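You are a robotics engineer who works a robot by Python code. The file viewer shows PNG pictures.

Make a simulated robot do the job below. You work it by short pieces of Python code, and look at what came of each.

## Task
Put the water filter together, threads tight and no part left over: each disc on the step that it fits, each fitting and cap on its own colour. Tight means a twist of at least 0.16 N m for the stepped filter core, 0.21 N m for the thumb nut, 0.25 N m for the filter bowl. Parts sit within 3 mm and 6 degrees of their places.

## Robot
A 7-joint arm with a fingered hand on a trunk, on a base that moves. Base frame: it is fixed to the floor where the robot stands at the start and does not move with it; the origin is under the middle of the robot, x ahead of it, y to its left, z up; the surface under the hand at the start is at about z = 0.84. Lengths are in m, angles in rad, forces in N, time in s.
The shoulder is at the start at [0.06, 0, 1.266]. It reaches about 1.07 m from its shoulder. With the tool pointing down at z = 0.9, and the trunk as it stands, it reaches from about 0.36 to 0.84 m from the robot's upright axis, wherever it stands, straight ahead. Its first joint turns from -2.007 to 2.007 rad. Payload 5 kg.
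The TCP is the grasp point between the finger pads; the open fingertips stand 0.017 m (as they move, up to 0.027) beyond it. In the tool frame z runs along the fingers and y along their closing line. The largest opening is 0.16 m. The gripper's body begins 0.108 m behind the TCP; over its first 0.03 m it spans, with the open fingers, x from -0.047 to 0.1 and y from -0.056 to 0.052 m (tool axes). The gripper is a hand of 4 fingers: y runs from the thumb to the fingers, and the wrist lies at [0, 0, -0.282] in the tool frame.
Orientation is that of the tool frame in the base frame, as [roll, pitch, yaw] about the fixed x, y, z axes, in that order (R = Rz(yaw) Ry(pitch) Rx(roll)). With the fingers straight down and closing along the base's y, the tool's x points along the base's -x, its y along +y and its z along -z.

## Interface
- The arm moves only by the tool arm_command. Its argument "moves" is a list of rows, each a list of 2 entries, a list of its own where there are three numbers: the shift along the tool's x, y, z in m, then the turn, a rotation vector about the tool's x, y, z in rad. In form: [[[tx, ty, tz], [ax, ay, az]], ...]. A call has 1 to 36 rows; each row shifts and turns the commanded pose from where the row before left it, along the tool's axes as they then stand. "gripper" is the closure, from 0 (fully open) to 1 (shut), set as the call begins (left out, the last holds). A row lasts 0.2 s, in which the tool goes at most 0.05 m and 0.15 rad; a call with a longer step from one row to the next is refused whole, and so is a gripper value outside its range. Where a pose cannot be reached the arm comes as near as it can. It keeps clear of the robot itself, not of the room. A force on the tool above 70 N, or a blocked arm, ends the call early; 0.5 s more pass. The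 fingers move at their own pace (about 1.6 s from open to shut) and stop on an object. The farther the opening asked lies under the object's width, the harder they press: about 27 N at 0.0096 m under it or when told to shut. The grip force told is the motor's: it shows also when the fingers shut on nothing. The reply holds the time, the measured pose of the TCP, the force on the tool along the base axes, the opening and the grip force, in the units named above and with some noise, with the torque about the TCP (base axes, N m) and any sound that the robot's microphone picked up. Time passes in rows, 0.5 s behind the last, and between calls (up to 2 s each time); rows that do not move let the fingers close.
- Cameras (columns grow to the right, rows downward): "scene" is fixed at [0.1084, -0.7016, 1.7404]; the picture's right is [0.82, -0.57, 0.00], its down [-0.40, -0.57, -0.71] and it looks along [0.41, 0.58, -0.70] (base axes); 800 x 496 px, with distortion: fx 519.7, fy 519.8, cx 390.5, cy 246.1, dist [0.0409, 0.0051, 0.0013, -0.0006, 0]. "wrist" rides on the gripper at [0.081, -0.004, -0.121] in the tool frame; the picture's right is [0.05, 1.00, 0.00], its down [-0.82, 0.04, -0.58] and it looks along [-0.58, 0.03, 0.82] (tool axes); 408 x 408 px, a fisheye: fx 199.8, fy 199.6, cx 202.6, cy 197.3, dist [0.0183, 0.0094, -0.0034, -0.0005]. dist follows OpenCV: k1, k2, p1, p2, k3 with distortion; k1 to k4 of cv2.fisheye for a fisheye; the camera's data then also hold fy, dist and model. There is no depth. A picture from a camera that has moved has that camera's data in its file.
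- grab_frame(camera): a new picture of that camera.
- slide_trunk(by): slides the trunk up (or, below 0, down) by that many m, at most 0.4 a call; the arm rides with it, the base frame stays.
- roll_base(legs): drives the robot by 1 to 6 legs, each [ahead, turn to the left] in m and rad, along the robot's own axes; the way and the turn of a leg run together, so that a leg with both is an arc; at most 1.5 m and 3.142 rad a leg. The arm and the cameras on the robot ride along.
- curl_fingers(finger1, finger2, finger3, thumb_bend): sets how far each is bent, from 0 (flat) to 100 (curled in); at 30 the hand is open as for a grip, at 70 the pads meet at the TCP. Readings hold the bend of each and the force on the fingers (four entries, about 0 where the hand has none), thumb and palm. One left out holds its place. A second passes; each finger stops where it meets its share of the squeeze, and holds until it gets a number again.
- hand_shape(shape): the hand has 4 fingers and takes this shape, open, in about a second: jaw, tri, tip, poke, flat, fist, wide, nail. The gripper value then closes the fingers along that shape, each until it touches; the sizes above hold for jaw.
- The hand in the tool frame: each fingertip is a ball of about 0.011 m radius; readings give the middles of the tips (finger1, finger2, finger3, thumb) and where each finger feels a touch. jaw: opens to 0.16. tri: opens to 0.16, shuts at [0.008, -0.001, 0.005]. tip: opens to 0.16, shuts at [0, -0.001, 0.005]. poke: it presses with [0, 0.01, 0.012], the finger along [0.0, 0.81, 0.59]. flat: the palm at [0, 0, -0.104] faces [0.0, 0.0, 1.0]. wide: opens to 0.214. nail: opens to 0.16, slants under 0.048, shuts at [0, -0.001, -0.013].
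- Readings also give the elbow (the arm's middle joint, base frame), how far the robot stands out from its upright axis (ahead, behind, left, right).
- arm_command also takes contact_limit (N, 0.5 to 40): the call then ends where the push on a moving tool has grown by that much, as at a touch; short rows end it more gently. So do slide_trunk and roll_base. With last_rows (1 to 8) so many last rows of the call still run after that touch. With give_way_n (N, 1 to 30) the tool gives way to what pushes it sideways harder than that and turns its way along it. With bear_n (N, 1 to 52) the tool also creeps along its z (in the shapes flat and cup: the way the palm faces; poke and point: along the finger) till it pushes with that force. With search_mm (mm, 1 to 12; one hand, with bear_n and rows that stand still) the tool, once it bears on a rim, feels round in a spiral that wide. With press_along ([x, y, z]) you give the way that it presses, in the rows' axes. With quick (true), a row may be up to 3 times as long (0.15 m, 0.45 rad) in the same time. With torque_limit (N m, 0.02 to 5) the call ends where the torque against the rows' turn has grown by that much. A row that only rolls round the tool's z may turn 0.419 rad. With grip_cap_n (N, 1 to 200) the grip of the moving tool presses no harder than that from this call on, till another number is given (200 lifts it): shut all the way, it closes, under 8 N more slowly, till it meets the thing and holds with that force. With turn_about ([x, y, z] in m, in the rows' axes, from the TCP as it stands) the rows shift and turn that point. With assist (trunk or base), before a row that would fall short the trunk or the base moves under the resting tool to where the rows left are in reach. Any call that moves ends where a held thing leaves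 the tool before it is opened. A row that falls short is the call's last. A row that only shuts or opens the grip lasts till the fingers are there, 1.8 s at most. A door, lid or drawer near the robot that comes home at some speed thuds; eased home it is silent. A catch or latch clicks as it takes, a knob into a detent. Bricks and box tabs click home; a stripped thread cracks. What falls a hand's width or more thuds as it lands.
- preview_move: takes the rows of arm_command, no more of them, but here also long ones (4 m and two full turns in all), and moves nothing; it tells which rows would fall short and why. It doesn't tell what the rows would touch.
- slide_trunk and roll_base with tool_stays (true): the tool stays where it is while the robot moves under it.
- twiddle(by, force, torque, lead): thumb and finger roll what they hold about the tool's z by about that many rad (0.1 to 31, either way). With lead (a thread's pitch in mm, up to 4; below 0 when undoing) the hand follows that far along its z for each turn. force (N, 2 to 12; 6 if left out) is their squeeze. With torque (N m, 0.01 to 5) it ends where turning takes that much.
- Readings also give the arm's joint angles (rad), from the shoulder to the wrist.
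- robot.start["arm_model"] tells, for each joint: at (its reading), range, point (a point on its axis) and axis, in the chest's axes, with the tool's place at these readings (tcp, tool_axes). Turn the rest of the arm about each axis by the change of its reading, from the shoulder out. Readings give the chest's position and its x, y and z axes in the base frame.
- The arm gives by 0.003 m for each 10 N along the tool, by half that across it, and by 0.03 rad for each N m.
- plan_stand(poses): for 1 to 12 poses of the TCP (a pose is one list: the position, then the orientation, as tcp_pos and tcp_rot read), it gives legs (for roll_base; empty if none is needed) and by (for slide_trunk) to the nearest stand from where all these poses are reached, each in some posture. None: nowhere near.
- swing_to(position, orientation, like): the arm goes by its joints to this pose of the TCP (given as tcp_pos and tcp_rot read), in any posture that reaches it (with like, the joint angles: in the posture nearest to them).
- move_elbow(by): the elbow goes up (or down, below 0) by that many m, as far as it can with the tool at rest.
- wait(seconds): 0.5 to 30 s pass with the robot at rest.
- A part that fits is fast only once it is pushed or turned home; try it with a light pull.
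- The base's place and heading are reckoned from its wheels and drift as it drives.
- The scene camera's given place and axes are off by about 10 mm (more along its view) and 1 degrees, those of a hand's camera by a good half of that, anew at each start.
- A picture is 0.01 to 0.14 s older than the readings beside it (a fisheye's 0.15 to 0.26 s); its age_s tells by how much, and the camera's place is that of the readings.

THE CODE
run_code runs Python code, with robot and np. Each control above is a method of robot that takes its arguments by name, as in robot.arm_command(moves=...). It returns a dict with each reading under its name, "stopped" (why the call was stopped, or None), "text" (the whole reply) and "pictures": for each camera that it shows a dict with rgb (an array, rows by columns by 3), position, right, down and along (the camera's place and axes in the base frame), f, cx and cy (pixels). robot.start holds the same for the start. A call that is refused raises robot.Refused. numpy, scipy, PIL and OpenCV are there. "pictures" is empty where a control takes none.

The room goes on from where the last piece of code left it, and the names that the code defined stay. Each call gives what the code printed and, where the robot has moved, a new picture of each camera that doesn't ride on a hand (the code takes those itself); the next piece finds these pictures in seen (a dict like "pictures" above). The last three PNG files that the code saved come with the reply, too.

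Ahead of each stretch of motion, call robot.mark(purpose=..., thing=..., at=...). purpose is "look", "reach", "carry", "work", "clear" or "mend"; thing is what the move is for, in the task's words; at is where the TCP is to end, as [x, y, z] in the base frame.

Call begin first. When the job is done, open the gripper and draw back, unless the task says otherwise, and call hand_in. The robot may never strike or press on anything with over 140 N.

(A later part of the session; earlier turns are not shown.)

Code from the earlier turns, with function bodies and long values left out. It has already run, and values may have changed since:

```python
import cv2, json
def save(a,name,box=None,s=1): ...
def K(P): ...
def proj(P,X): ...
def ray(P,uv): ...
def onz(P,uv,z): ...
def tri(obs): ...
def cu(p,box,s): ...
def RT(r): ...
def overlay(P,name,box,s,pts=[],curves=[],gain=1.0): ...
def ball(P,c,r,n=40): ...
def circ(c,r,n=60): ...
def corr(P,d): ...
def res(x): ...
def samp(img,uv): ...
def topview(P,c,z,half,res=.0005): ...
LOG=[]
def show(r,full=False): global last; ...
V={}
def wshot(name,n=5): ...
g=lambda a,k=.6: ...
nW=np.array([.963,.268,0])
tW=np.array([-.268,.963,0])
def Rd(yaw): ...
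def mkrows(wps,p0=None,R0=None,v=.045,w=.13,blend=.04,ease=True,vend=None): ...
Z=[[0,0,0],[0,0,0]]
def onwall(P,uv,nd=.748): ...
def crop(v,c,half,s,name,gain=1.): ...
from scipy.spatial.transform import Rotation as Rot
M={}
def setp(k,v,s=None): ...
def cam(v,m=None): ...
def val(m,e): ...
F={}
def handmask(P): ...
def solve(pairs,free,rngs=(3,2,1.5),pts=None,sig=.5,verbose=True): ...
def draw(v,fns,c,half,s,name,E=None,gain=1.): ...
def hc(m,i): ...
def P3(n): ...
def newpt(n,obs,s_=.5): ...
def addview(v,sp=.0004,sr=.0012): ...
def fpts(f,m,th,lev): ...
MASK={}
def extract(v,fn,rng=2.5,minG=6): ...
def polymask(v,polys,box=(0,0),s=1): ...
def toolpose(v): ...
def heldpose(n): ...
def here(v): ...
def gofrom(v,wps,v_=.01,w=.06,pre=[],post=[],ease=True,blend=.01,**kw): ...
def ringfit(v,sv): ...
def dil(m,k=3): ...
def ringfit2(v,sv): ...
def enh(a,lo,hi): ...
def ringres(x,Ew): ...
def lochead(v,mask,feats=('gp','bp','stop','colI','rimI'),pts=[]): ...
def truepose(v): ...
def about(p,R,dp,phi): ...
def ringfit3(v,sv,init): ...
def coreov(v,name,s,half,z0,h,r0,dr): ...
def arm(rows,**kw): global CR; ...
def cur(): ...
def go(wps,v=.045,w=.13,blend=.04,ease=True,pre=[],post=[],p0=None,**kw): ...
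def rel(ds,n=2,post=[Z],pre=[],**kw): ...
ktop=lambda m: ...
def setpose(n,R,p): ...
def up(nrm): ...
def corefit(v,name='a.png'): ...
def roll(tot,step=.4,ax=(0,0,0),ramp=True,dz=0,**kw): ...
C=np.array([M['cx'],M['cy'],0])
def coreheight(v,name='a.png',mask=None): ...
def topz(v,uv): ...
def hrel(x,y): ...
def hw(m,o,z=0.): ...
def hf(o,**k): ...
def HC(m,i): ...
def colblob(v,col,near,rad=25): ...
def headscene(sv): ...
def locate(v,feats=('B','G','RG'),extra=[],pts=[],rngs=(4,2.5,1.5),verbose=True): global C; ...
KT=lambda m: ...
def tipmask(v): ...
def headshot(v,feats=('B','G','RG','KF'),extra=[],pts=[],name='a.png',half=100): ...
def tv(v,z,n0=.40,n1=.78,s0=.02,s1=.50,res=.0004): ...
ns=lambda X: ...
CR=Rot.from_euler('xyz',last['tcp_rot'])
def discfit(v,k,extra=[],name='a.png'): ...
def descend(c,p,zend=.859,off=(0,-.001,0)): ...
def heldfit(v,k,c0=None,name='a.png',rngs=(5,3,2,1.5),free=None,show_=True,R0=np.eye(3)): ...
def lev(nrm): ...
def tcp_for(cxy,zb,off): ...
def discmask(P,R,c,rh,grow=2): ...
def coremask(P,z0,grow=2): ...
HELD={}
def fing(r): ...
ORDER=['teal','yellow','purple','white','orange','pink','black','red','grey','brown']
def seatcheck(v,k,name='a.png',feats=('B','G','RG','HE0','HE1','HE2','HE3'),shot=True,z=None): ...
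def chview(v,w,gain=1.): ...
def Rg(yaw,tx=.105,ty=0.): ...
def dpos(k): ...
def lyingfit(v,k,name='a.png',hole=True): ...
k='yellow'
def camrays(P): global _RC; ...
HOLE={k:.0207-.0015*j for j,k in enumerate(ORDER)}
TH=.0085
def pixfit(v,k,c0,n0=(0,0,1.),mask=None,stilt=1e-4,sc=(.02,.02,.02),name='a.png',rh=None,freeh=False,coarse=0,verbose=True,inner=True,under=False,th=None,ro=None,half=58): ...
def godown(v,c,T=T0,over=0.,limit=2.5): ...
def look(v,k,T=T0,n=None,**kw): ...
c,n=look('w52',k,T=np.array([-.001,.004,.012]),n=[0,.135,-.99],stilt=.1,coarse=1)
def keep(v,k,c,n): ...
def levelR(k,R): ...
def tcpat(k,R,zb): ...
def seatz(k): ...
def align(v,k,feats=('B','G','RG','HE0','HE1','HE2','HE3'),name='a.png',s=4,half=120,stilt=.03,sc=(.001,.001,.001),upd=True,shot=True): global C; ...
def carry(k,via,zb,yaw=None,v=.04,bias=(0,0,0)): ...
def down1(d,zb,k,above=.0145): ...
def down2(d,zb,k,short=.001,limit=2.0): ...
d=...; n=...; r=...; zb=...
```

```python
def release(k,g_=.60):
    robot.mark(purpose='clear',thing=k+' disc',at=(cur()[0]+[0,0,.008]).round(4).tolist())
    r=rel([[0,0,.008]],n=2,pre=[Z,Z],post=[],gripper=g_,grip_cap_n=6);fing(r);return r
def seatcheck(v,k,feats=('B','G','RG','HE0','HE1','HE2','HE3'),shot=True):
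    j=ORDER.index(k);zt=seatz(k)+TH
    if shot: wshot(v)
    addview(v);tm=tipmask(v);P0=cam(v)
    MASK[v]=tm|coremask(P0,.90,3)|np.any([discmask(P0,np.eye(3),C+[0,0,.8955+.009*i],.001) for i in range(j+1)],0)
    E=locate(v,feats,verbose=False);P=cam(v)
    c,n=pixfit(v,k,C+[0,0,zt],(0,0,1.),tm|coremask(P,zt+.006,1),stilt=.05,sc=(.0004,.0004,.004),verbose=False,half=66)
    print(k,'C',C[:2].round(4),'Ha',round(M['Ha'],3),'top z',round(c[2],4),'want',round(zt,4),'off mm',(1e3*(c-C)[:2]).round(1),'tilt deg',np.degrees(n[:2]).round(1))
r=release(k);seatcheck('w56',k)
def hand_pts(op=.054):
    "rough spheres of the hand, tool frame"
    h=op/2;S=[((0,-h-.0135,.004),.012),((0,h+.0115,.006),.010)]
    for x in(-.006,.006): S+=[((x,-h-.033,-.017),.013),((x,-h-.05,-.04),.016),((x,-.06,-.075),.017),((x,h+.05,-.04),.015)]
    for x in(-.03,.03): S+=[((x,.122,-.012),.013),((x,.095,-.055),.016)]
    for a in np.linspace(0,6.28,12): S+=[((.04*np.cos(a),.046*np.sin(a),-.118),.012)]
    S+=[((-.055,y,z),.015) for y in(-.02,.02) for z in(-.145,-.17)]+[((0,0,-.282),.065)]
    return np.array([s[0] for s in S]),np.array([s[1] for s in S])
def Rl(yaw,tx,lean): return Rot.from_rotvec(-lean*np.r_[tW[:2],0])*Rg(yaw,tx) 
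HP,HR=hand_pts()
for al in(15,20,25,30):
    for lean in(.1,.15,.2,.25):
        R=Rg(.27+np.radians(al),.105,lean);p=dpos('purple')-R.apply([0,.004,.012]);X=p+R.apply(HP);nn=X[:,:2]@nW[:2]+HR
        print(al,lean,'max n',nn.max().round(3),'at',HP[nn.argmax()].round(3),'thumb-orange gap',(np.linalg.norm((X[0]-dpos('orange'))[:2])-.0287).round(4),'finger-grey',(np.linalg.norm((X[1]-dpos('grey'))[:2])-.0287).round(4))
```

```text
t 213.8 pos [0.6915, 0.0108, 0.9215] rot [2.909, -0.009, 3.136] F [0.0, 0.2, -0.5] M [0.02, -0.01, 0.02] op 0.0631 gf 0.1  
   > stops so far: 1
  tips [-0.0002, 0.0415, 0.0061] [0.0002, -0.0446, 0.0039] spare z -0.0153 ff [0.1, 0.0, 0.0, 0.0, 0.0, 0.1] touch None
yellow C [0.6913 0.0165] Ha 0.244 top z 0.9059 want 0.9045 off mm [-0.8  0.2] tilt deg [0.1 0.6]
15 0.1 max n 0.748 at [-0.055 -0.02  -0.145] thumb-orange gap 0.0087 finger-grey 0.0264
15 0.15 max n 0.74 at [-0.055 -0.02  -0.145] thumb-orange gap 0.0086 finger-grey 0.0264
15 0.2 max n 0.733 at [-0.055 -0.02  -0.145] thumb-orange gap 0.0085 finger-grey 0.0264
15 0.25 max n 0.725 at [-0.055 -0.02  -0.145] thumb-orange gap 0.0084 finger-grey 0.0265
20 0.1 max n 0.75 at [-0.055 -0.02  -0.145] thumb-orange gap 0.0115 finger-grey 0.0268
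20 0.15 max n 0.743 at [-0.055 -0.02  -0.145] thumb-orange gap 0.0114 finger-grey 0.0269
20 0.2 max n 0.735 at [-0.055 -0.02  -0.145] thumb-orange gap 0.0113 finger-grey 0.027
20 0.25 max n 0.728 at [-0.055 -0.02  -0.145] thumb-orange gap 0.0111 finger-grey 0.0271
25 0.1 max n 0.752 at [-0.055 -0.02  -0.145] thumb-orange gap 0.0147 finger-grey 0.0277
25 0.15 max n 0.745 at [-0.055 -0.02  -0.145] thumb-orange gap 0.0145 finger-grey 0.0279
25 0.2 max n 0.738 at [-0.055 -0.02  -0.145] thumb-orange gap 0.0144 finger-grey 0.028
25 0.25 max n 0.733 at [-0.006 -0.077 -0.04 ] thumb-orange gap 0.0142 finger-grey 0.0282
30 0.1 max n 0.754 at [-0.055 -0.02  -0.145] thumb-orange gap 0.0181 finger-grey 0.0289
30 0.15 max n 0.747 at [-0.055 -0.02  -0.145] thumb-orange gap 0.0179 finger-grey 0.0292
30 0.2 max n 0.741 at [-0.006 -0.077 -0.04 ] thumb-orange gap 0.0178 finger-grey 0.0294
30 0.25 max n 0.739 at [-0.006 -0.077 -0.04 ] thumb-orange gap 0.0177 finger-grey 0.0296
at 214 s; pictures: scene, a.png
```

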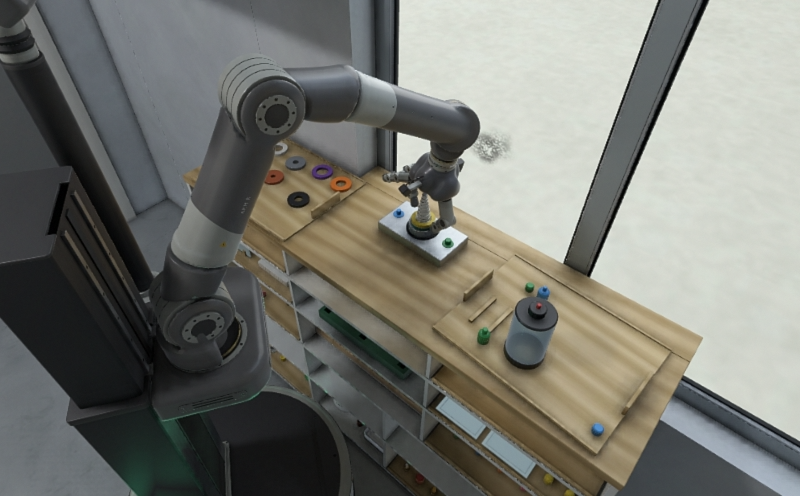

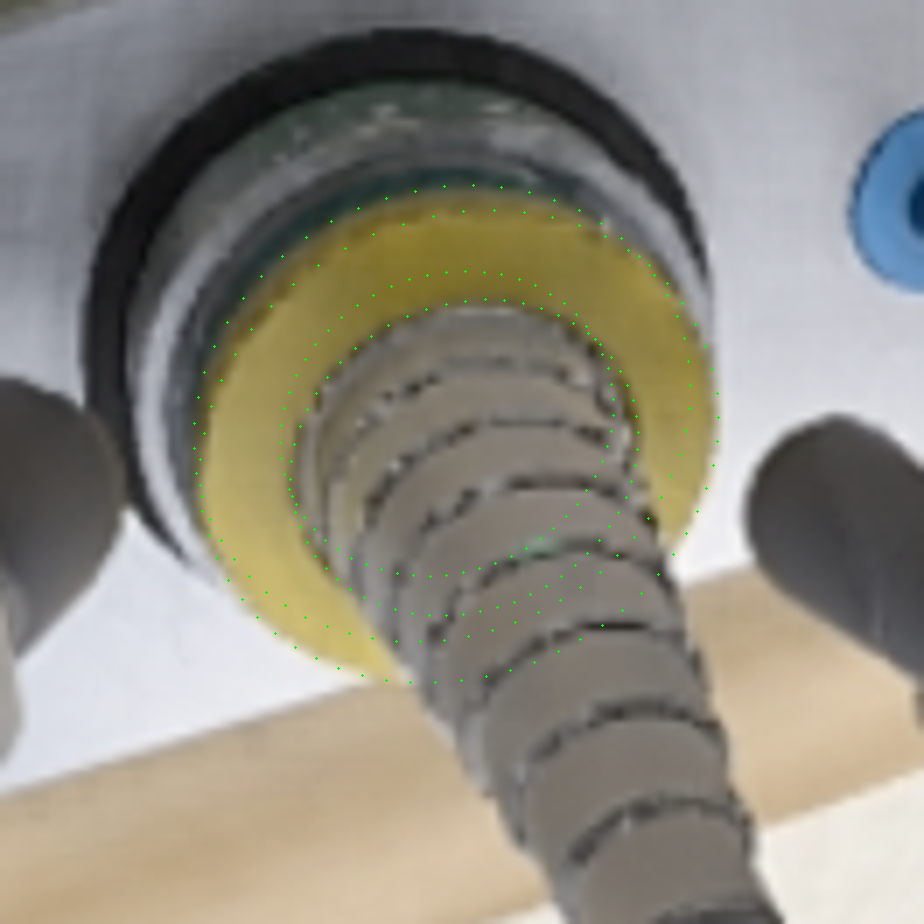

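```python
for r_ in LOG:
    t=r_.get('touch')
    if t and r_['shape'] in('tip','nail'):
        o=[]
        for i in(1,3):
            if t[i] is not None:
                d_=1e3*(np.array(t[i])-np.array(r_['fingertips'][i]));o.append((i,d_.round(1).tolist(),r_['finger forces'][1 if i==1 else 4]))
        if any(a[1][2]>8 for a in o): print(r_['clock'],r_['shape'],r_['tcp_pos'][2],r_['opening'],o)
```

```text
28.5 nail 0.8444 0.018 [(3, [0.4, 1.0, 12.6], 2.7)]
30.4 nail 0.8489 0.0 [(1, [-0.9, -7.8, 5.4], 4.0), (3, [-1.2, 8.6, 10.7], 4.3)]
31.9 nail 0.8684 0.0 [(1, [-0.2, -7.4, 6.9], 4.2), (3, [-0.5, 9.2, 10.1], 4.7)]
35.8 nail 0.9258 0.0 [(1, [0.1, -6.7, 6.0], 3.5), (3, [-0.8, 8.9, 9.3], 3.8)]
37.2 nail 0.8965 0.0 [(1, [-0.5, -7.7, 5.9], 3.8), (3, [-0.5, 9.9, 11.0], 4.2)]
38.3 nail 0.8941 0.0 [(1, [-0.2, -6.6, 5.7], 4.2), (3, [-0.7, 9.5, 10.5], 4.7)]
39.4 nail 0.8915 0.0 [(1, [-1.0, -7.2, 4.6], 4.3), (3, [-1.6, 8.8, 11.8], 4.7)]
41.0 nail 0.8877 0.0 [(1, [-0.2, -6.7, 5.7], 5.1), (3, [0.3, 9.1, 12.6], 6.0)]
50.4 nail 0.8939 0.0473 [(3, [0.0, -0.9, 12.0], 1.4)]
52.9 nail 0.8892 0.0436 [(3, [7.4, 0.0, 12.2], 2.7)]
184.0 tip 0.8647 0.063 [(1, [0.3, -1.2, 12.6], 2.0)]
187.8 tip 0.9069 0.0428 [(1, [-7.4, -1.2, 12.7], 0.9), (3, [0.7, 11.1, 5.4], 0.7)]
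189.2 tip 0.9058 0.0426 [(1, [-6.1, -0.4, 12.2], 1.7), (3, [0.1, 9.4, 4.5], 1.6)]
193.2 tip 0.9646 0.0424 [(1, [-1.6, -0.6, 12.1], 1.7), (3, [-0.1, 10.1, 4.8], 1.5)]
194.5 tip 0.9197 0.0424 [(1, [-1.7, -0.7, 12.5], 1.9), (3, [0.3, 10.2, 4.2], 1.5)]
196.3 tip 0.91 0.0424 [(1, [-0.9, -1.5, 11.7], 1.8), (3, [0.2, 7.7, 7.5], 2.9)]
204.3 tip 0.8669 0.0446 [(1, [-2.2, -2.0, 10.5], 3.7), (3, [2.1, 9.0, 4.1], 2.8)]
205.6 tip 0.8939 0.0436 [(1, [-5.1, -0.8, 12.2], 2.0), (3, [1.5, 12.1, 3.2], 1.9)]
208.6 tip 0.9705 0.0433 [(1, [-5.6, -0.8, 13.4], 1.7), (3, [1.5, 11.6, 3.9], 1.8)]
209.9 tip 0.9252 0.0432 [(1, [-6.3, -0.3, 12.7], 1.8), (3, [1.7, 11.6, 3.5], 1.8)]
211.9 tip 0.9138 0.0432 [(1, [-2.5, -2.8, 10.7], 3.0), (3, [0.4, 9.3, 5.5], 2.6)]
at 214 s; pictures: none, as the robot has not moved
```

```python
def ns(n,s,z): return np.r_[n*nW[:2]+s*tW[:2],z]
def Tfor(R,y=.004,depth=.0092): 
    t=np.array([-.0005,y,.004])+depth*R.inv().apply([0,0,-1.]);t[1]=y;return t
def wallcheck(rows,op=.054):
    p,R=cur();HP,HR=hand_pts(op);w=-1;zm=9
    for a in rows:
        p=p+R.apply(a[0]);R=R*Rot.from_rotvec(a[1]);X=p+R.apply(HP);m=X[:,:2]@tW[:2]+HR>.105
        if m.any(): w=max(w,(X[:,:2]@nW[:2]+HR)[m].max())
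    print('max n beside wall',round(w,3),'rows',len(rows),robot.preview_move(moves=rows)['text'].split('\n')[0])
k='purple';Rk=Rg(.27+np.radians(22),.065,.23);Tk=Tfor(Rk);g0=dpos(k)-Rk.apply(Tk);print(Tk,g0)
p0=cur()[0]
wps=[(p0+[-.07,0,.028],None),(ns(.60,.06,.935),Rk),(g0+np.r_[-.035*nW[:2],.04],Rk),(g0+np.r_[-.006*nW[:2],.02],Rk)]
wallcheck(mkrows(wps,p0,CR,v=.045,blend=.04))
```

```text
[0.0016 0.004  0.0129] [0.6093 0.3678 0.8672]
max n beside wall 0.725 rows 12 every row is in reach
at 214 s; pictures: scene
```

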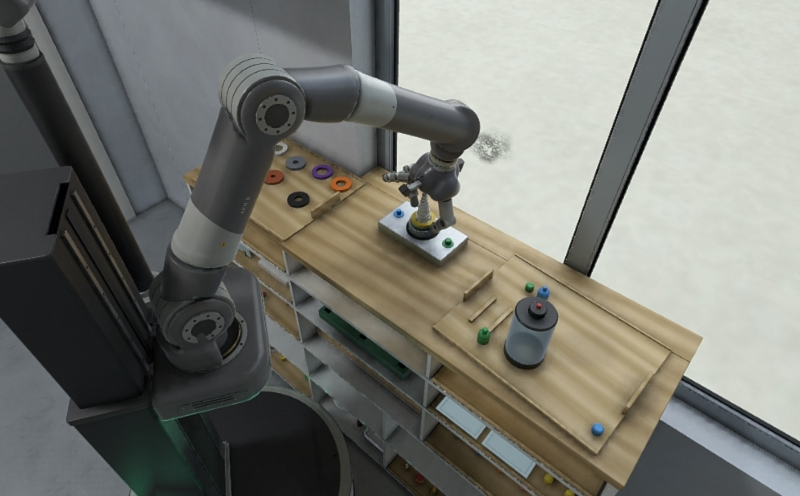

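```python
robot.mark(purpose='reach',thing='purple disc',at=g0.round(4).tolist())
wps[-1]=(g0+np.r_[-.010*nW[:2],.02],Rk)
r=go(wps,v=.045,blend=.04,post=[Z],gripper=.66);fing(r);print(r['elbow'],r['joint angles'])
def hover(v,k):
    wshot(v);addview(v);return pixfit(v,k,dpos(k)+[0,0,.0005],mask=tipmask(v),coarse=4,sc=(.02,.02,.0015),freeh=True)
c,n=hover('w57',k)
def full(v,name='b.png',gain=1.2): save(cv2.resize(np.clip(V[v]['rgb']*gain,0,255).astype(np.uint8),None,fx=2.5,fy=2.5,interpolation=cv2.INTER_CUBIC),name)
full('w57')
```

```text
t 216.8 pos [0.5999, 0.3657, 0.8864] rot [3.077, 0.231, -2.488] F [0.9, 0.2, -0.2] M [-0.01, 0.0, 0.01] op 0.0535 gf 0.0  
   > stops so far: 1
  tips [0.0003, 0.0385, 0.0067] [-0.0007, -0.0406, 0.004] spare z -0.0134 ff [0.0, 0.1, 0.1, 0.1, 0.1, 0.1] touch None
[0.3126, 0.0661, 1.3525] [-0.815, 0.44, 0.262, 1.754, -0.311, 0.846, -1.686]
purple: top in tool [-4.3 -1.9 32.9] normal in tool [-0.228  0.061 -0.972] world n [-0. -0.] z 0.8558 | sd [0.52 0.44 0.84] [0. 0.] bias 0.15 blur 0.95 hole 35.4 rms 3.3
at 217 s; pictures: scene, a.png, b.png
```

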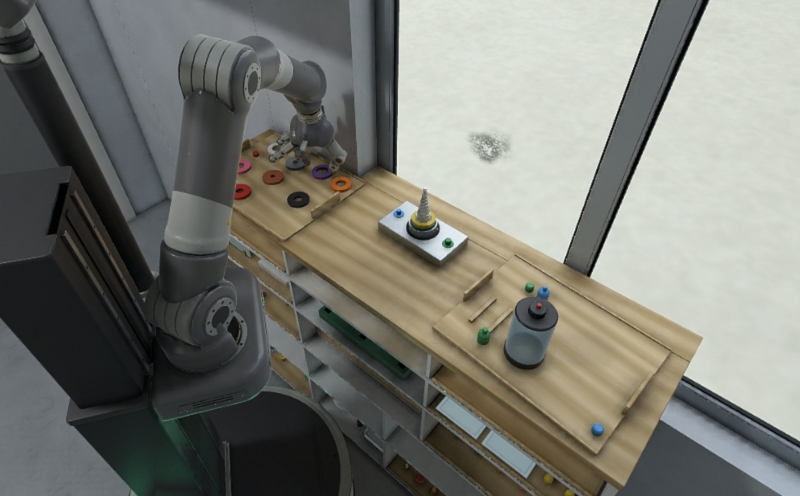

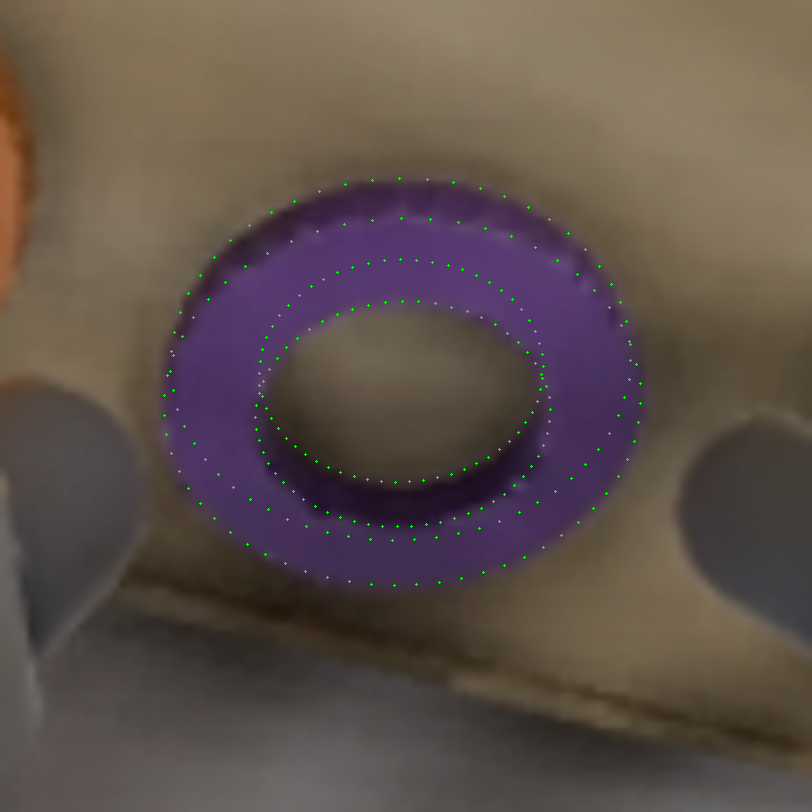

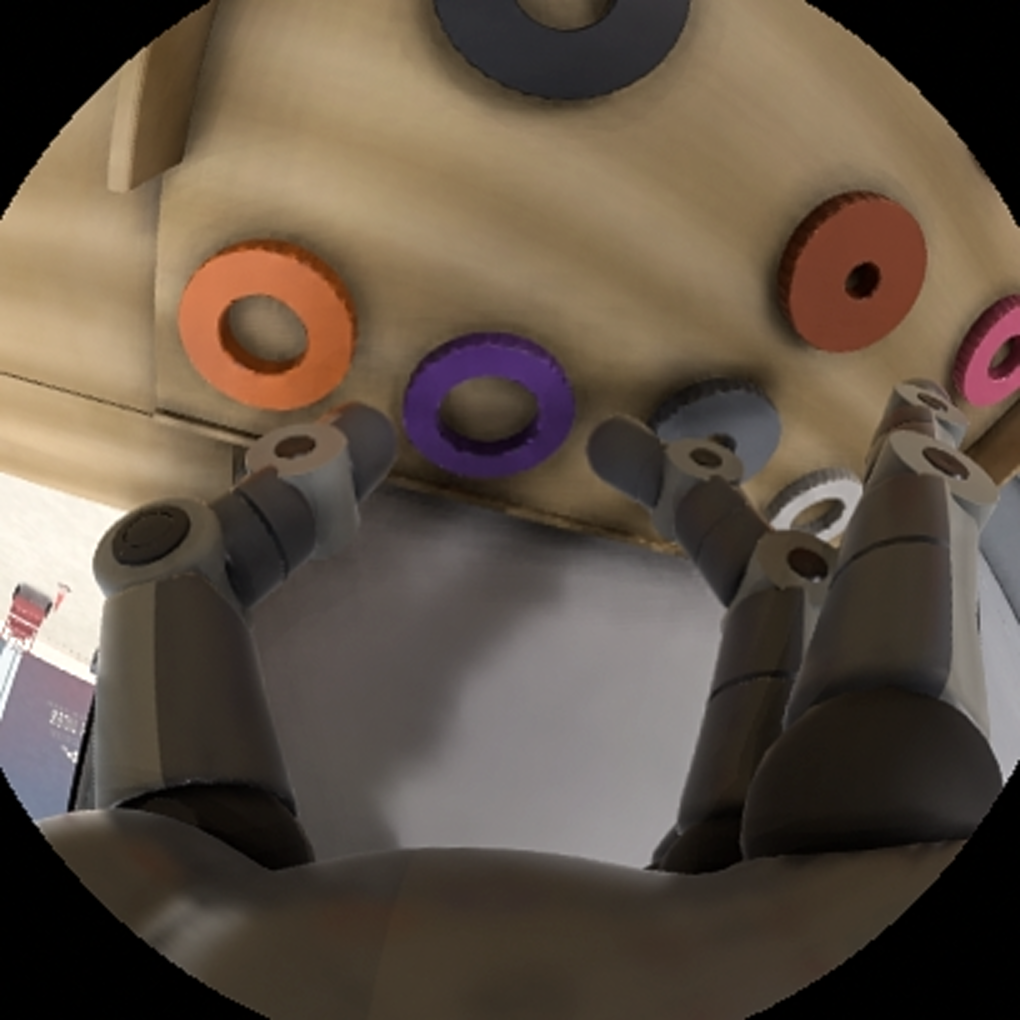

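```python
r=godown('w57',c,Tk,over=.004,limit=2.0)
c,n=look('w58',k,T=Tk,coarse=1)
```

```text
move mm [ 11.1   2.6 -22.4]
t 218.6 pos [0.6103, 0.3671, 0.8694] rot [3.076, 0.232, -2.489] F [0.0, 0.0, 1.7] M [-0.01, -0.02, 0.01] op 0.0537 gf 0.0 STOP: stopped in row 6: the force on the tool changed by as much as was asked; the commanded pose now lies on the row's line, as far along as the tool got
   > touch: [-, -, -, [0.008, -0.045, 0.0193]]
   > stops so far: 1
   > stopped in row 6: the force on the tool changed by as much as was asked; the commanded pose now lies on the row's line, as far along as the tool got
  tips [0.0003, 0.0385, 0.0067] [-0.0007, -0.0406, 0.004] spare z -0.0134 ff [0.1, 0.1, 0.0, 0.0, 0.8, 0.0] touch [None, None, None, [0.008, -0.045, 0.0193]]
purple: top in tool [ 1.5  4.2 13.8] normal in tool [-0.229  0.063 -0.971] world n [-0. -0.] z 0.8548 | sd [0.2  0.16 0.31] [0. 0.] bias 0.17 blur 0.91 hole 35.4 rms 4.0
at 219 s; pictures: scene, a.png
```

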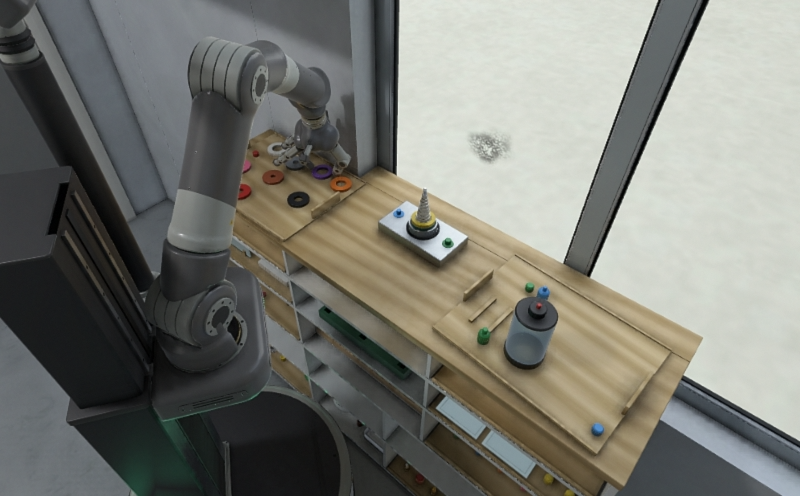

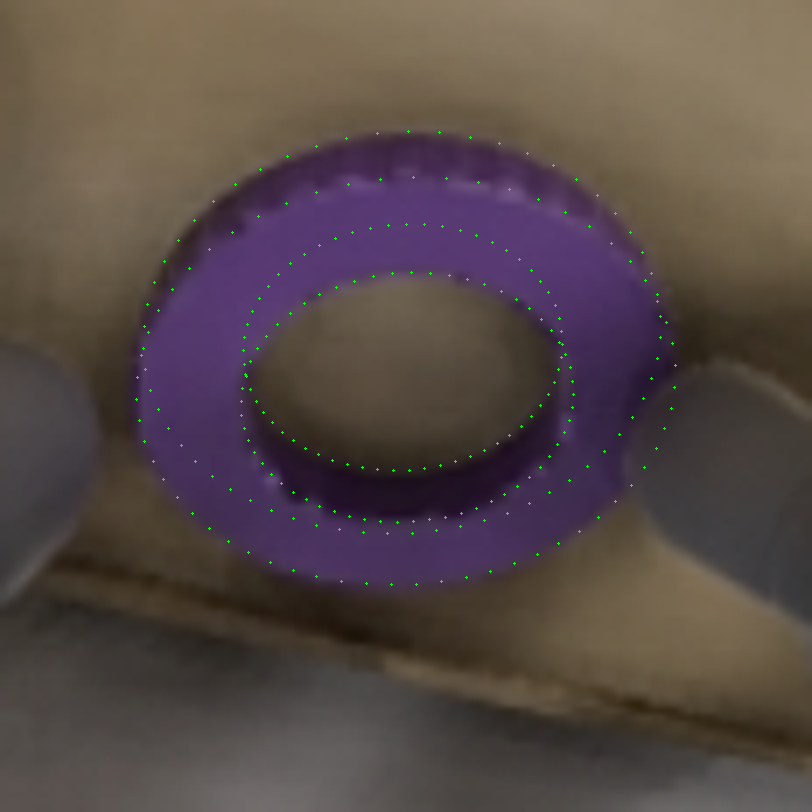

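```python
r=arm([[[0,0,0],[.02,0,0]]]+[Z]*3,turn_about=[0,-.044,.018],gripper=.84,grip_cap_n=2);fing(r)
c,n=look('w59',k,T=Tk,coarse=1,stilt=.1)
```

```text
t 219.7 pos [0.6097, 0.3685, 0.8692] rot [3.096, 0.23, -2.485] F [0.7, 0.2, 3.5] M [0.05, 0.0, -0.04] op 0.0438 gf 1.6  
   > mean force: [-0.27, 0.17, 4.64]
   > touch: [-, [0.002, 0.0297, 0.0151], -, [0.0009, -0.0281, 0.0127]]
   > stops so far: 1
  tips [-0.0003, 0.0308, 0.0059] [-0.0001, -0.0344, 0.0039] spare z -0.0063 ff [0.0, 3.8, 0.1, 0.1, 1.5, 0.0] touch [None, [0.002, 0.0297, 0.0151], None, [0.0009, -0.0281, 0.0127]]
purple: top in tool [ 0.2  0.6 16.3] normal in tool [-0.2    0.067 -0.978] world n [-0.037 -0.002] z 0.8535 | sd [0.39 0.32 0.65] [0.01 0.01] bias 0.22 blur 0.89 hole 35.4 rms 3.7
at 220 s; pictures: scene, a.png
```

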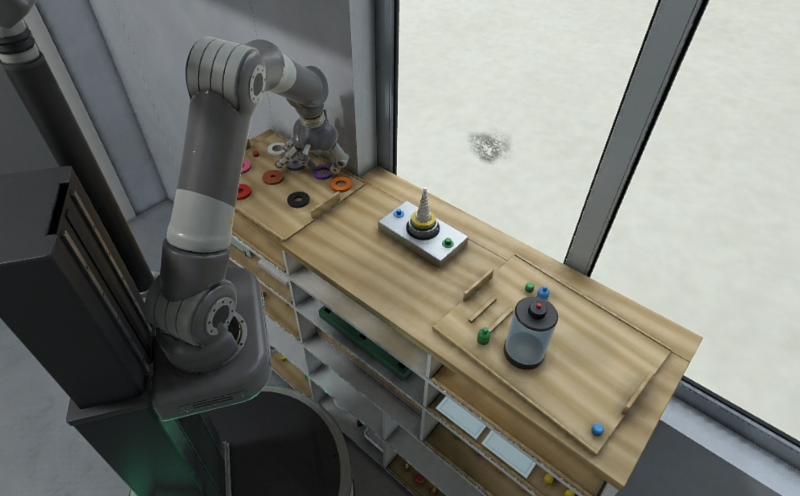

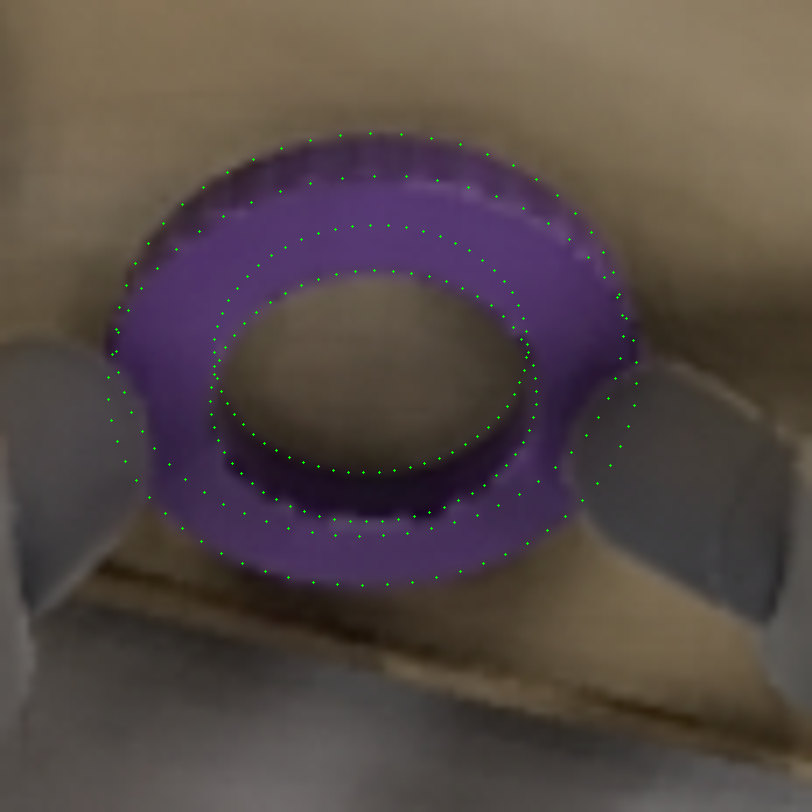

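```python
r=arm([[[0,0,-.0002],[.022,0,0]]]*2+[Z]*3,turn_about=[0,.03,.015]);fing(r)
c,n=look('w60',k,T=np.array([0,0,.016]),coarse=1,stilt=.1)
```

```text
t 220.8 pos [0.6084, 0.3689, 0.8702] rot [3.134, 0.23, -2.486] F [-0.6, 1.3, 2.6] M [0.04, 0.06, 0.02] op 0.0402 gf 2.3  
   > mean force: [-0.25, -0.2, 3.06]
   > touch: [-, [0.0026, 0.0283, 0.0161], -, -]
   > stops so far: 1
  tips [0.0, 0.0295, 0.0062] [0.0, -0.0331, 0.0039] spare z -0.0088 ff [0.1, 3.6, 0.1, 0.1, 0.2, 0.0] touch [None, [0.0026, 0.0283, 0.0161], None, None]
purple: top in tool [-0.4 -1.7 18.8] normal in tool [-0.169  0.024 -0.985] world n [-0.058 -0.021] z 0.8522 | sd [0.43 0.3  0.67] [0.01  0.011] bias 0.09 blur 0.86 hole 35.4 rms 3.6
at 221 s; pictures: scene, a.png
```

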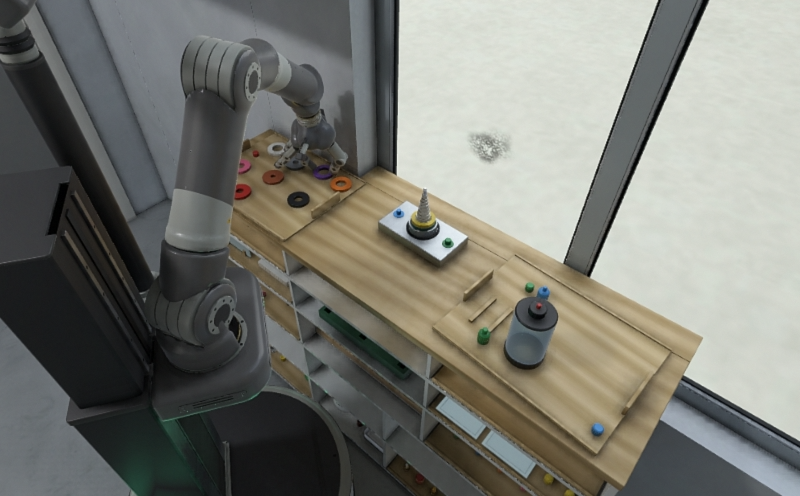

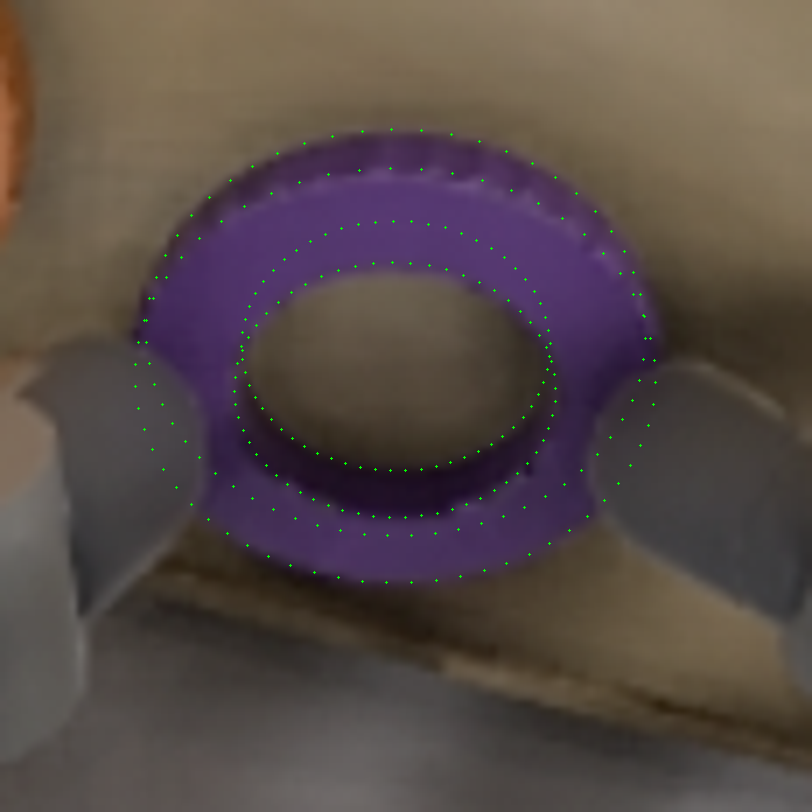

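```python
r=arm([Z]*3,gripper=.90,grip_cap_n=4);fing(r)
c,n=look('w61',k,T=np.array([0,-.003,.017]),coarse=1,stilt=.02)
```

```text
t 221.7 pos [0.6087, 0.3686, 0.8697] rot [3.138, 0.23, -2.483] F [-1.2, 0.4, 2.9] M [-0.01, -0.05, -0.01] op 0.039 gf 4.1  
   > mean force: [-0.39, -0.01, 2.3]
   > touch: [-, [0.0022, 0.0242, 0.0166], -, [0.0026, -0.0309, 0.0154]]
   > stops so far: 1
  tips [-0.0003, 0.0269, 0.0042] [0.0003, -0.0305, 0.0046] spare z -0.0012 ff [0.0, 0.9, 0.0, 0.1, 2.1, 0.0] touch [None, [0.0022, 0.0242, 0.0166], None, [0.0026, -0.0309, 0.0154]]
purple: top in tool [ 0.2 -3.8 16.7] normal in tool [-0.195  0.006 -0.981] world n [-0.031 -0.015] z 0.8526 | sd [0.38 0.27 0.6 ] [0.009 0.01 ] bias 0.22 blur 0.89 hole 35.4 rms 3.7
at 222 s; pictures: scene, a.png
```

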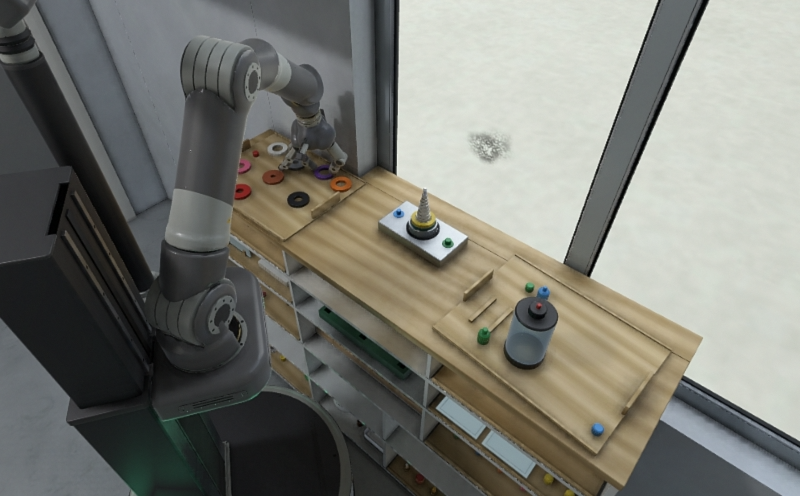

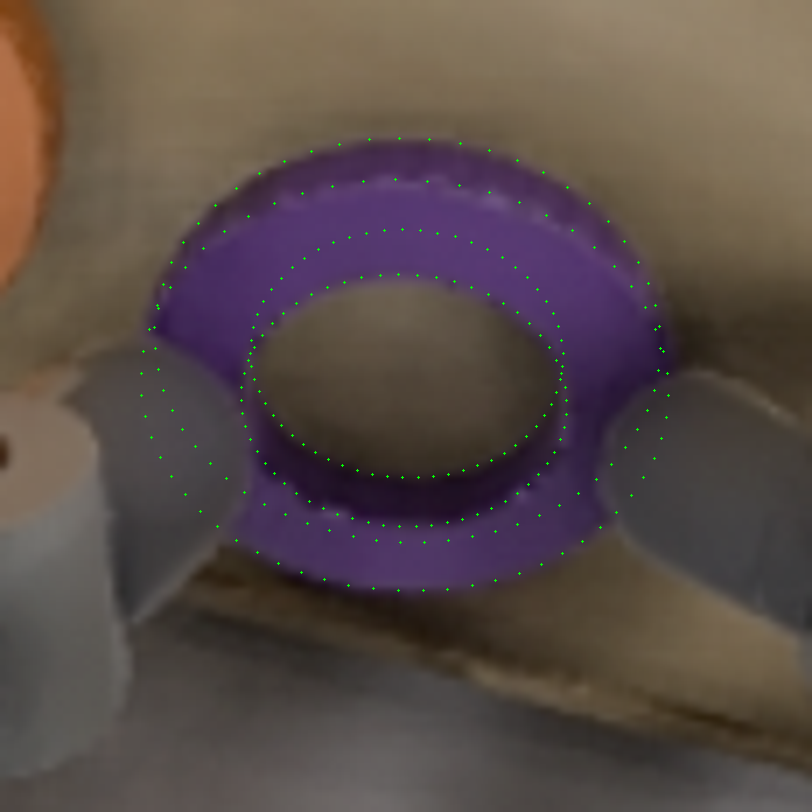

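```python
r=arm([[[0,0,0],[.024,0,0]]]+[Z]*3,turn_about=[0,-.006,.016]);fing(r)
c,n=look('w62',k,T=np.array([0,-.004,.017]),coarse=1,stilt=.02)
```

```text
t 223.0 pos [0.608, 0.369, 0.8702] rot [-3.123, 0.229, -2.484] F [0.0, -0.4, 1.8] M [0.07, -0.02, 0.01] op 0.0361 gf 3.9  
   > mean force: [0.01, -0.36, 2.48]
   > touch: [-, [0.0008, 0.0239, 0.0161], -, [-0.0008, -0.0343, 0.0181]]
   > stops so far: 1
  tips [-0.0001, 0.0255, 0.0047] [0.0003, -0.0305, 0.0046] spare z -0.0041 ff [0.0, 2.9, 0.0, 0.0, 2.4, 0.0] touch [None, [0.0008, 0.0239, 0.0161], None, [-0.0008, -0.0343, 0.0181]]
purple: top in tool [ 0.3 -5.6 17. ] normal in tool [-0.199 -0.004 -0.98 ] world n [-0.032 -0.004] z 0.8544 | sd [0.41 0.27 0.62] [0.009 0.01 ] bias 0.2 blur 0.88 hole 35.4 rms 3.7
at 223 s; pictures: scene, a.png
```

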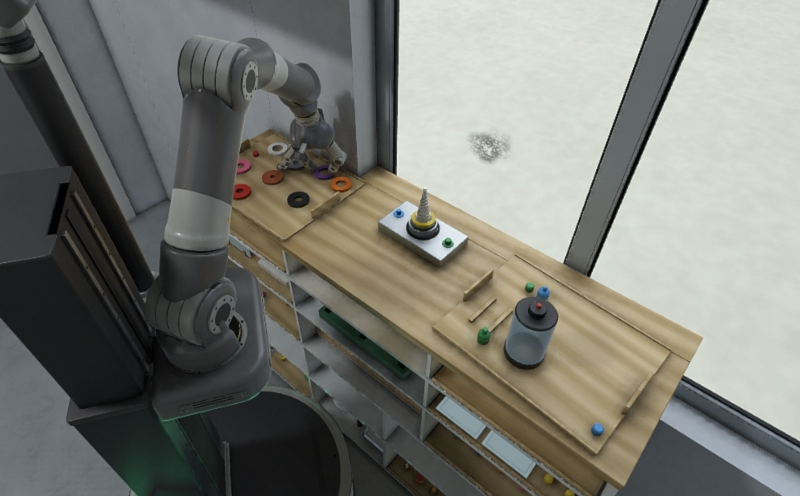

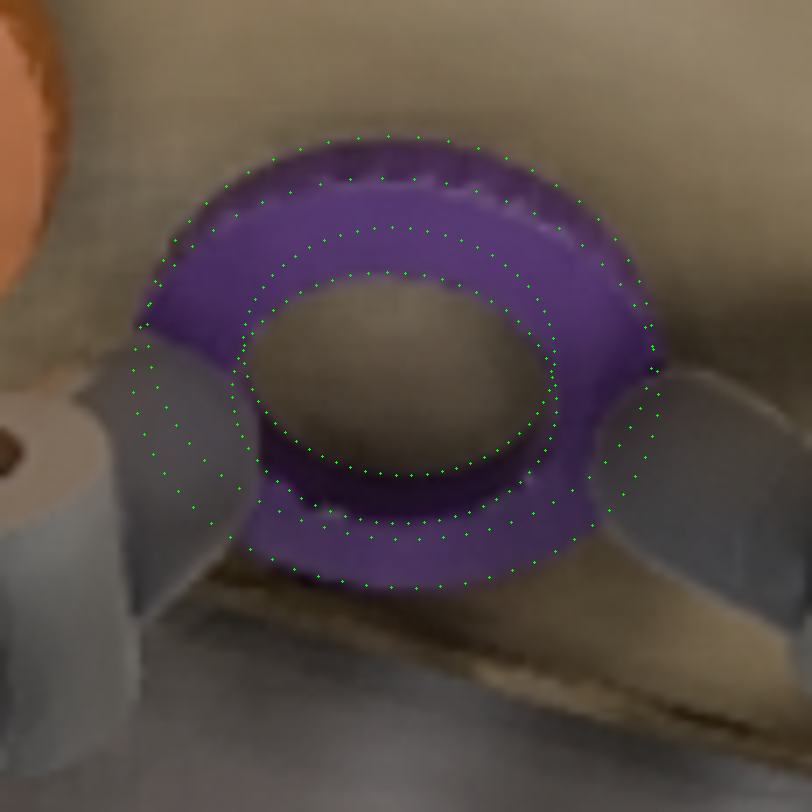

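```python
robot.mark(purpose='carry',thing='purple disc',at=[0.692,0.020,0.931])
r=rel([[0,0,.002],[0,0,.004],[0,0,.006],np.r_[-.006*nW[:2],.008]],n=1,post=[Z]);fing(r)
c,n=look('w63',k,T=np.array([0,-.005,.017]),coarse=1,stilt=.15)
```

```text
t 224.2 pos [0.6018, 0.3669, 0.8905] rot [-3.121, 0.228, -2.484] F [0.1, -1.0, 0.6] M [-0.02, 0.02, -0.01] op 0.037 gf 4.3  
   > touch: [-, [0.0019, 0.0233, 0.0168], -, [-0.0004, -0.0333, 0.0178]]
   > stops so far: 1
  tips [-0.0001, 0.0255, 0.0047] [0.0, -0.0301, 0.0041] spare z -0.0046 ff [0.1, 1.9, 0.0, 0.1, 1.9, 0.0] touch [None, [0.0019, 0.0233, 0.0168], None, [-0.0004, -0.0333, 0.0178]]
purple: top in tool [-0.2 -5.1 18.4] normal in tool [-0.158 -0.016 -0.987] world n [-0.058 -0.039] z 0.8721 | sd [0.52 0.33 0.8 ] [0.014 0.014] bias 0.07 blur 0.87 hole 35.4 rms 3.7
at 224 s; pictures: scene, a.png
```

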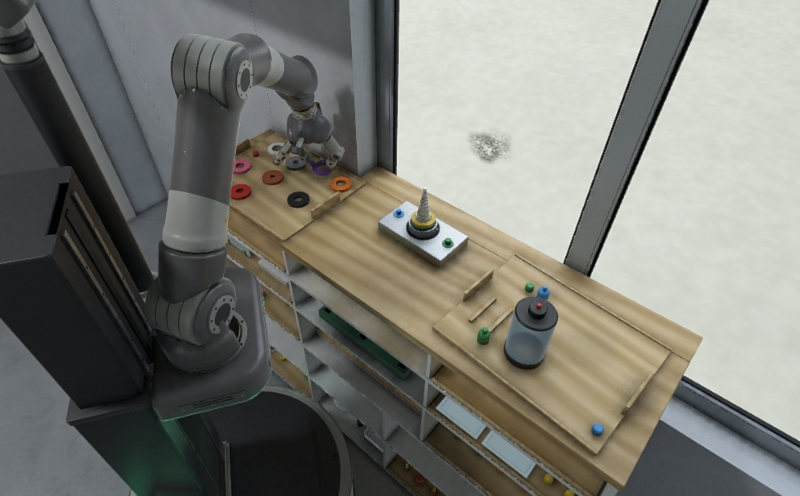

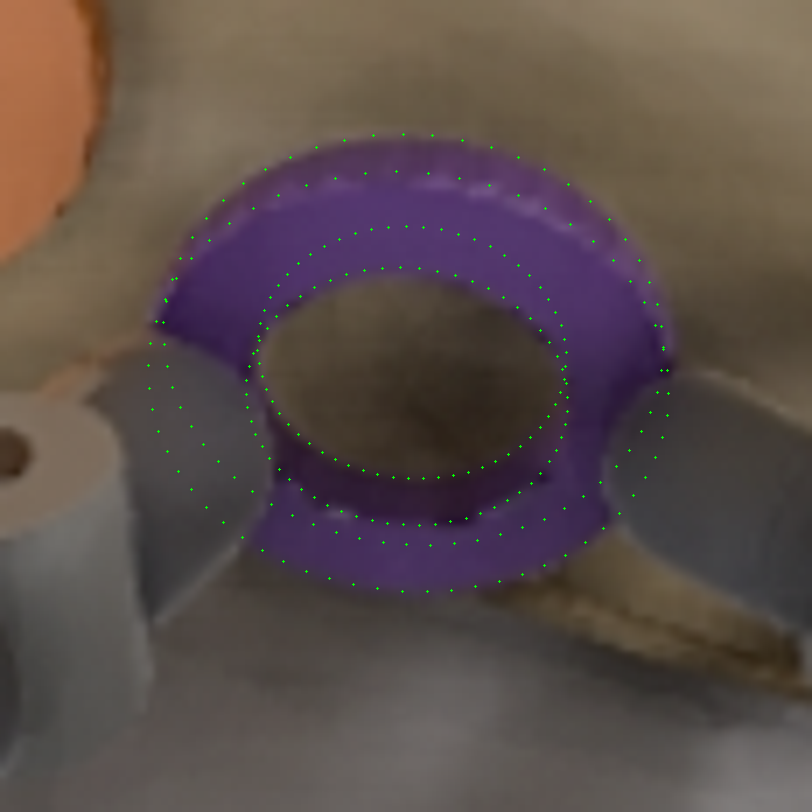

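```python
for th_ in(.008,.009,.010):
    print('th',th_)
    for v,kk in[('w51','yellow'),('w58','purple'),('w62','purple'),('w63','purple')]:
        p,R=here(v);T={'w51':[-.001,.006,.012],'w58':[.0015,.004,.0138],'w62':[.001,-.005,.0155],'w63':[.001,-.005,.0155]}[v]
        pixfit(v,kk,p+R.apply(T),(0,0,1.),tipmask(v),stilt=.15,th=th_,name=None)
```

```text
th 0.008
yellow: top in tool [-0.6  6.1 12.1] normal in tool [ 0.004  0.148 -0.989] world n [-0.002  0.012] z 0.8545 | sd [0.11 0.04 0.22] [0.004 0.005] bias 0.13 blur 0.73 hole 38.4 rms 5.6
purple: top in tool [ 1.   4.1 15.4] normal in tool [-0.196  0.08  -0.977] world n [-0.037 -0.006] z 0.8534 | sd [0.32 0.27 0.52] [0.009 0.009] bias 0.14 blur 0.85 hole 35.4 rms 3.7
purple: top in tool [ 0.5 -5.6 16.7] normal in tool [-0.199  0.003 -0.98 ] world n [-0.036  0.002] z 0.8546 | sd [0.44 0.28 0.66] [0.01  0.011] bias 0.18 blur 0.84 hole 35.4 rms 3.6
purple: top in tool [ 0.  -5.1 18.1] normal in tool [-0.158 -0.025 -0.987] world n [-0.052 -0.046] z 0.8723 | sd [0.51 0.32 0.77] [0.014 0.013] bias 0.06 blur 0.84 hole 35.4 rms 3.6
th 0.009
yellow: top in tool [-0.7  6.1 12.2] normal in tool [ 0.008  0.14  -0.99 ] world n [-0.006  0.005] z 0.8544 | sd [0.11 0.04 0.21] [0.004 0.004] bias 0.12 blur 0.74 hole 38.4 rms 5.7
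purple: top in tool [ 0.1  4.  17. ] normal in tool [-0.178  0.068 -0.982] world n [-0.044 -0.028] z 0.852 | sd [0.34 0.29 0.57] [0.01 0.01] bias 0.1 blur 0.91 hole 35.4 rms 3.8
purple: top in tool [-0.8 -5.8 19.3] normal in tool [-0.168 -0.002 -0.986] world n [-0.059 -0.021] z 0.8524 | sd [0.47 0.31 0.73] [0.011 0.012] bias 0.08 blur 0.88 hole 35.4 rms 3.7
purple: top in tool [-0.5 -5.2 18.9] normal in tool [-0.15  -0.012 -0.989] world n [-0.067 -0.04 ] z 0.8716 | sd [0.54 0.35 0.84] [0.015 0.014] bias 0.05 blur 0.9 hole 35.4 rms 3.7
th 0.01
yellow: top in tool [-0.8  6.1 12.4] normal in tool [ 0.012  0.136 -0.991] world n [-0.01   0.001] z 0.8543 | sd [0.11 0.04 0.22] [0.004 0.005] bias 0.11 blur 0.76 hole 38.4 rms 6.0
purple: top in tool [-1.1  4.  19.5] normal in tool [-0.143  0.052 -0.988] world n [-0.062 -0.062] z 0.8498 | sd [0.35 0.3  0.6 ] [0.011 0.011] bias -0.01 blur 0.97 hole 35.4 rms 3.9
purple: top in tool [-2.5 -5.8 23. ] normal in tool [-0.12  -0.005 -0.993] world n [-0.095 -0.053] z 0.8491 | sd [0.46 0.31 0.73] [0.013 0.013] bias -0.02 blur 0.88 hole 35.4 rms 3.8
purple: top in tool [-2.2 -5.2 22.7] normal in tool [-0.096  0.017 -0.995] world n [-0.127 -0.05 ] z 0.8683 | sd [0.55 0.36 0.88] [0.016 0.016] bias -0.1 blur 0.91 hole 35.4 rms 3.9
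at 224 s; pictures: none, as the robot has not moved
```

```python
TH=.008
HELD[k]=(np.array([.0005,-.0052,.0160]),np.array([-.21,-.015,-.9776]))
R_=levelR(k,Rot.from_euler('z',-.33)*CR)
r=carry(k,[(ns(.635,.135,.925),CR),(ns(.61,.02,.965),R_)],.958,yaw=-.33,v=.036)
d,zb,n=align('w64',k,stilt=.05,sc=(.002,.001,.002))
```

```text
t 227.5 pos [0.6865, 0.0202, 0.9806] rot [-3.126, 0.21, -2.817] F [-0.9, 0.7, -0.1] M [0.0, -0.02, 0.0] op 0.037 gf 3.7  
   > touch: [-, [0.0017, 0.0234, 0.0171], -, [-0.001, -0.0339, 0.0179]]
   > stops so far: 1
  tips [-0.0001, 0.0255, 0.0047] [0.0, -0.0301, 0.0041] spare z -0.0046 ff [0.0, 1.6, 0.1, 0.0, 1.7, 0.1] touch [None, [0.0017, 0.0234, 0.0171], None, [-0.001, -0.0339, 0.0179]]
purple held [ 0.9 -4.9 14.6] [-0.215 -0.011 -0.977] was [ 0.5 -5.2 16. ] [-0.21  -0.015 -0.978]
  C [0.6907 0.019 ] Ha 0.239 bottom z 0.9628 seat 0.905 shift mm [0.8 1.4] (by old hold [0.08 1.43] ) normal [0.004 0.004]
at 227 s; pictures: scene, b.png, a.png
```

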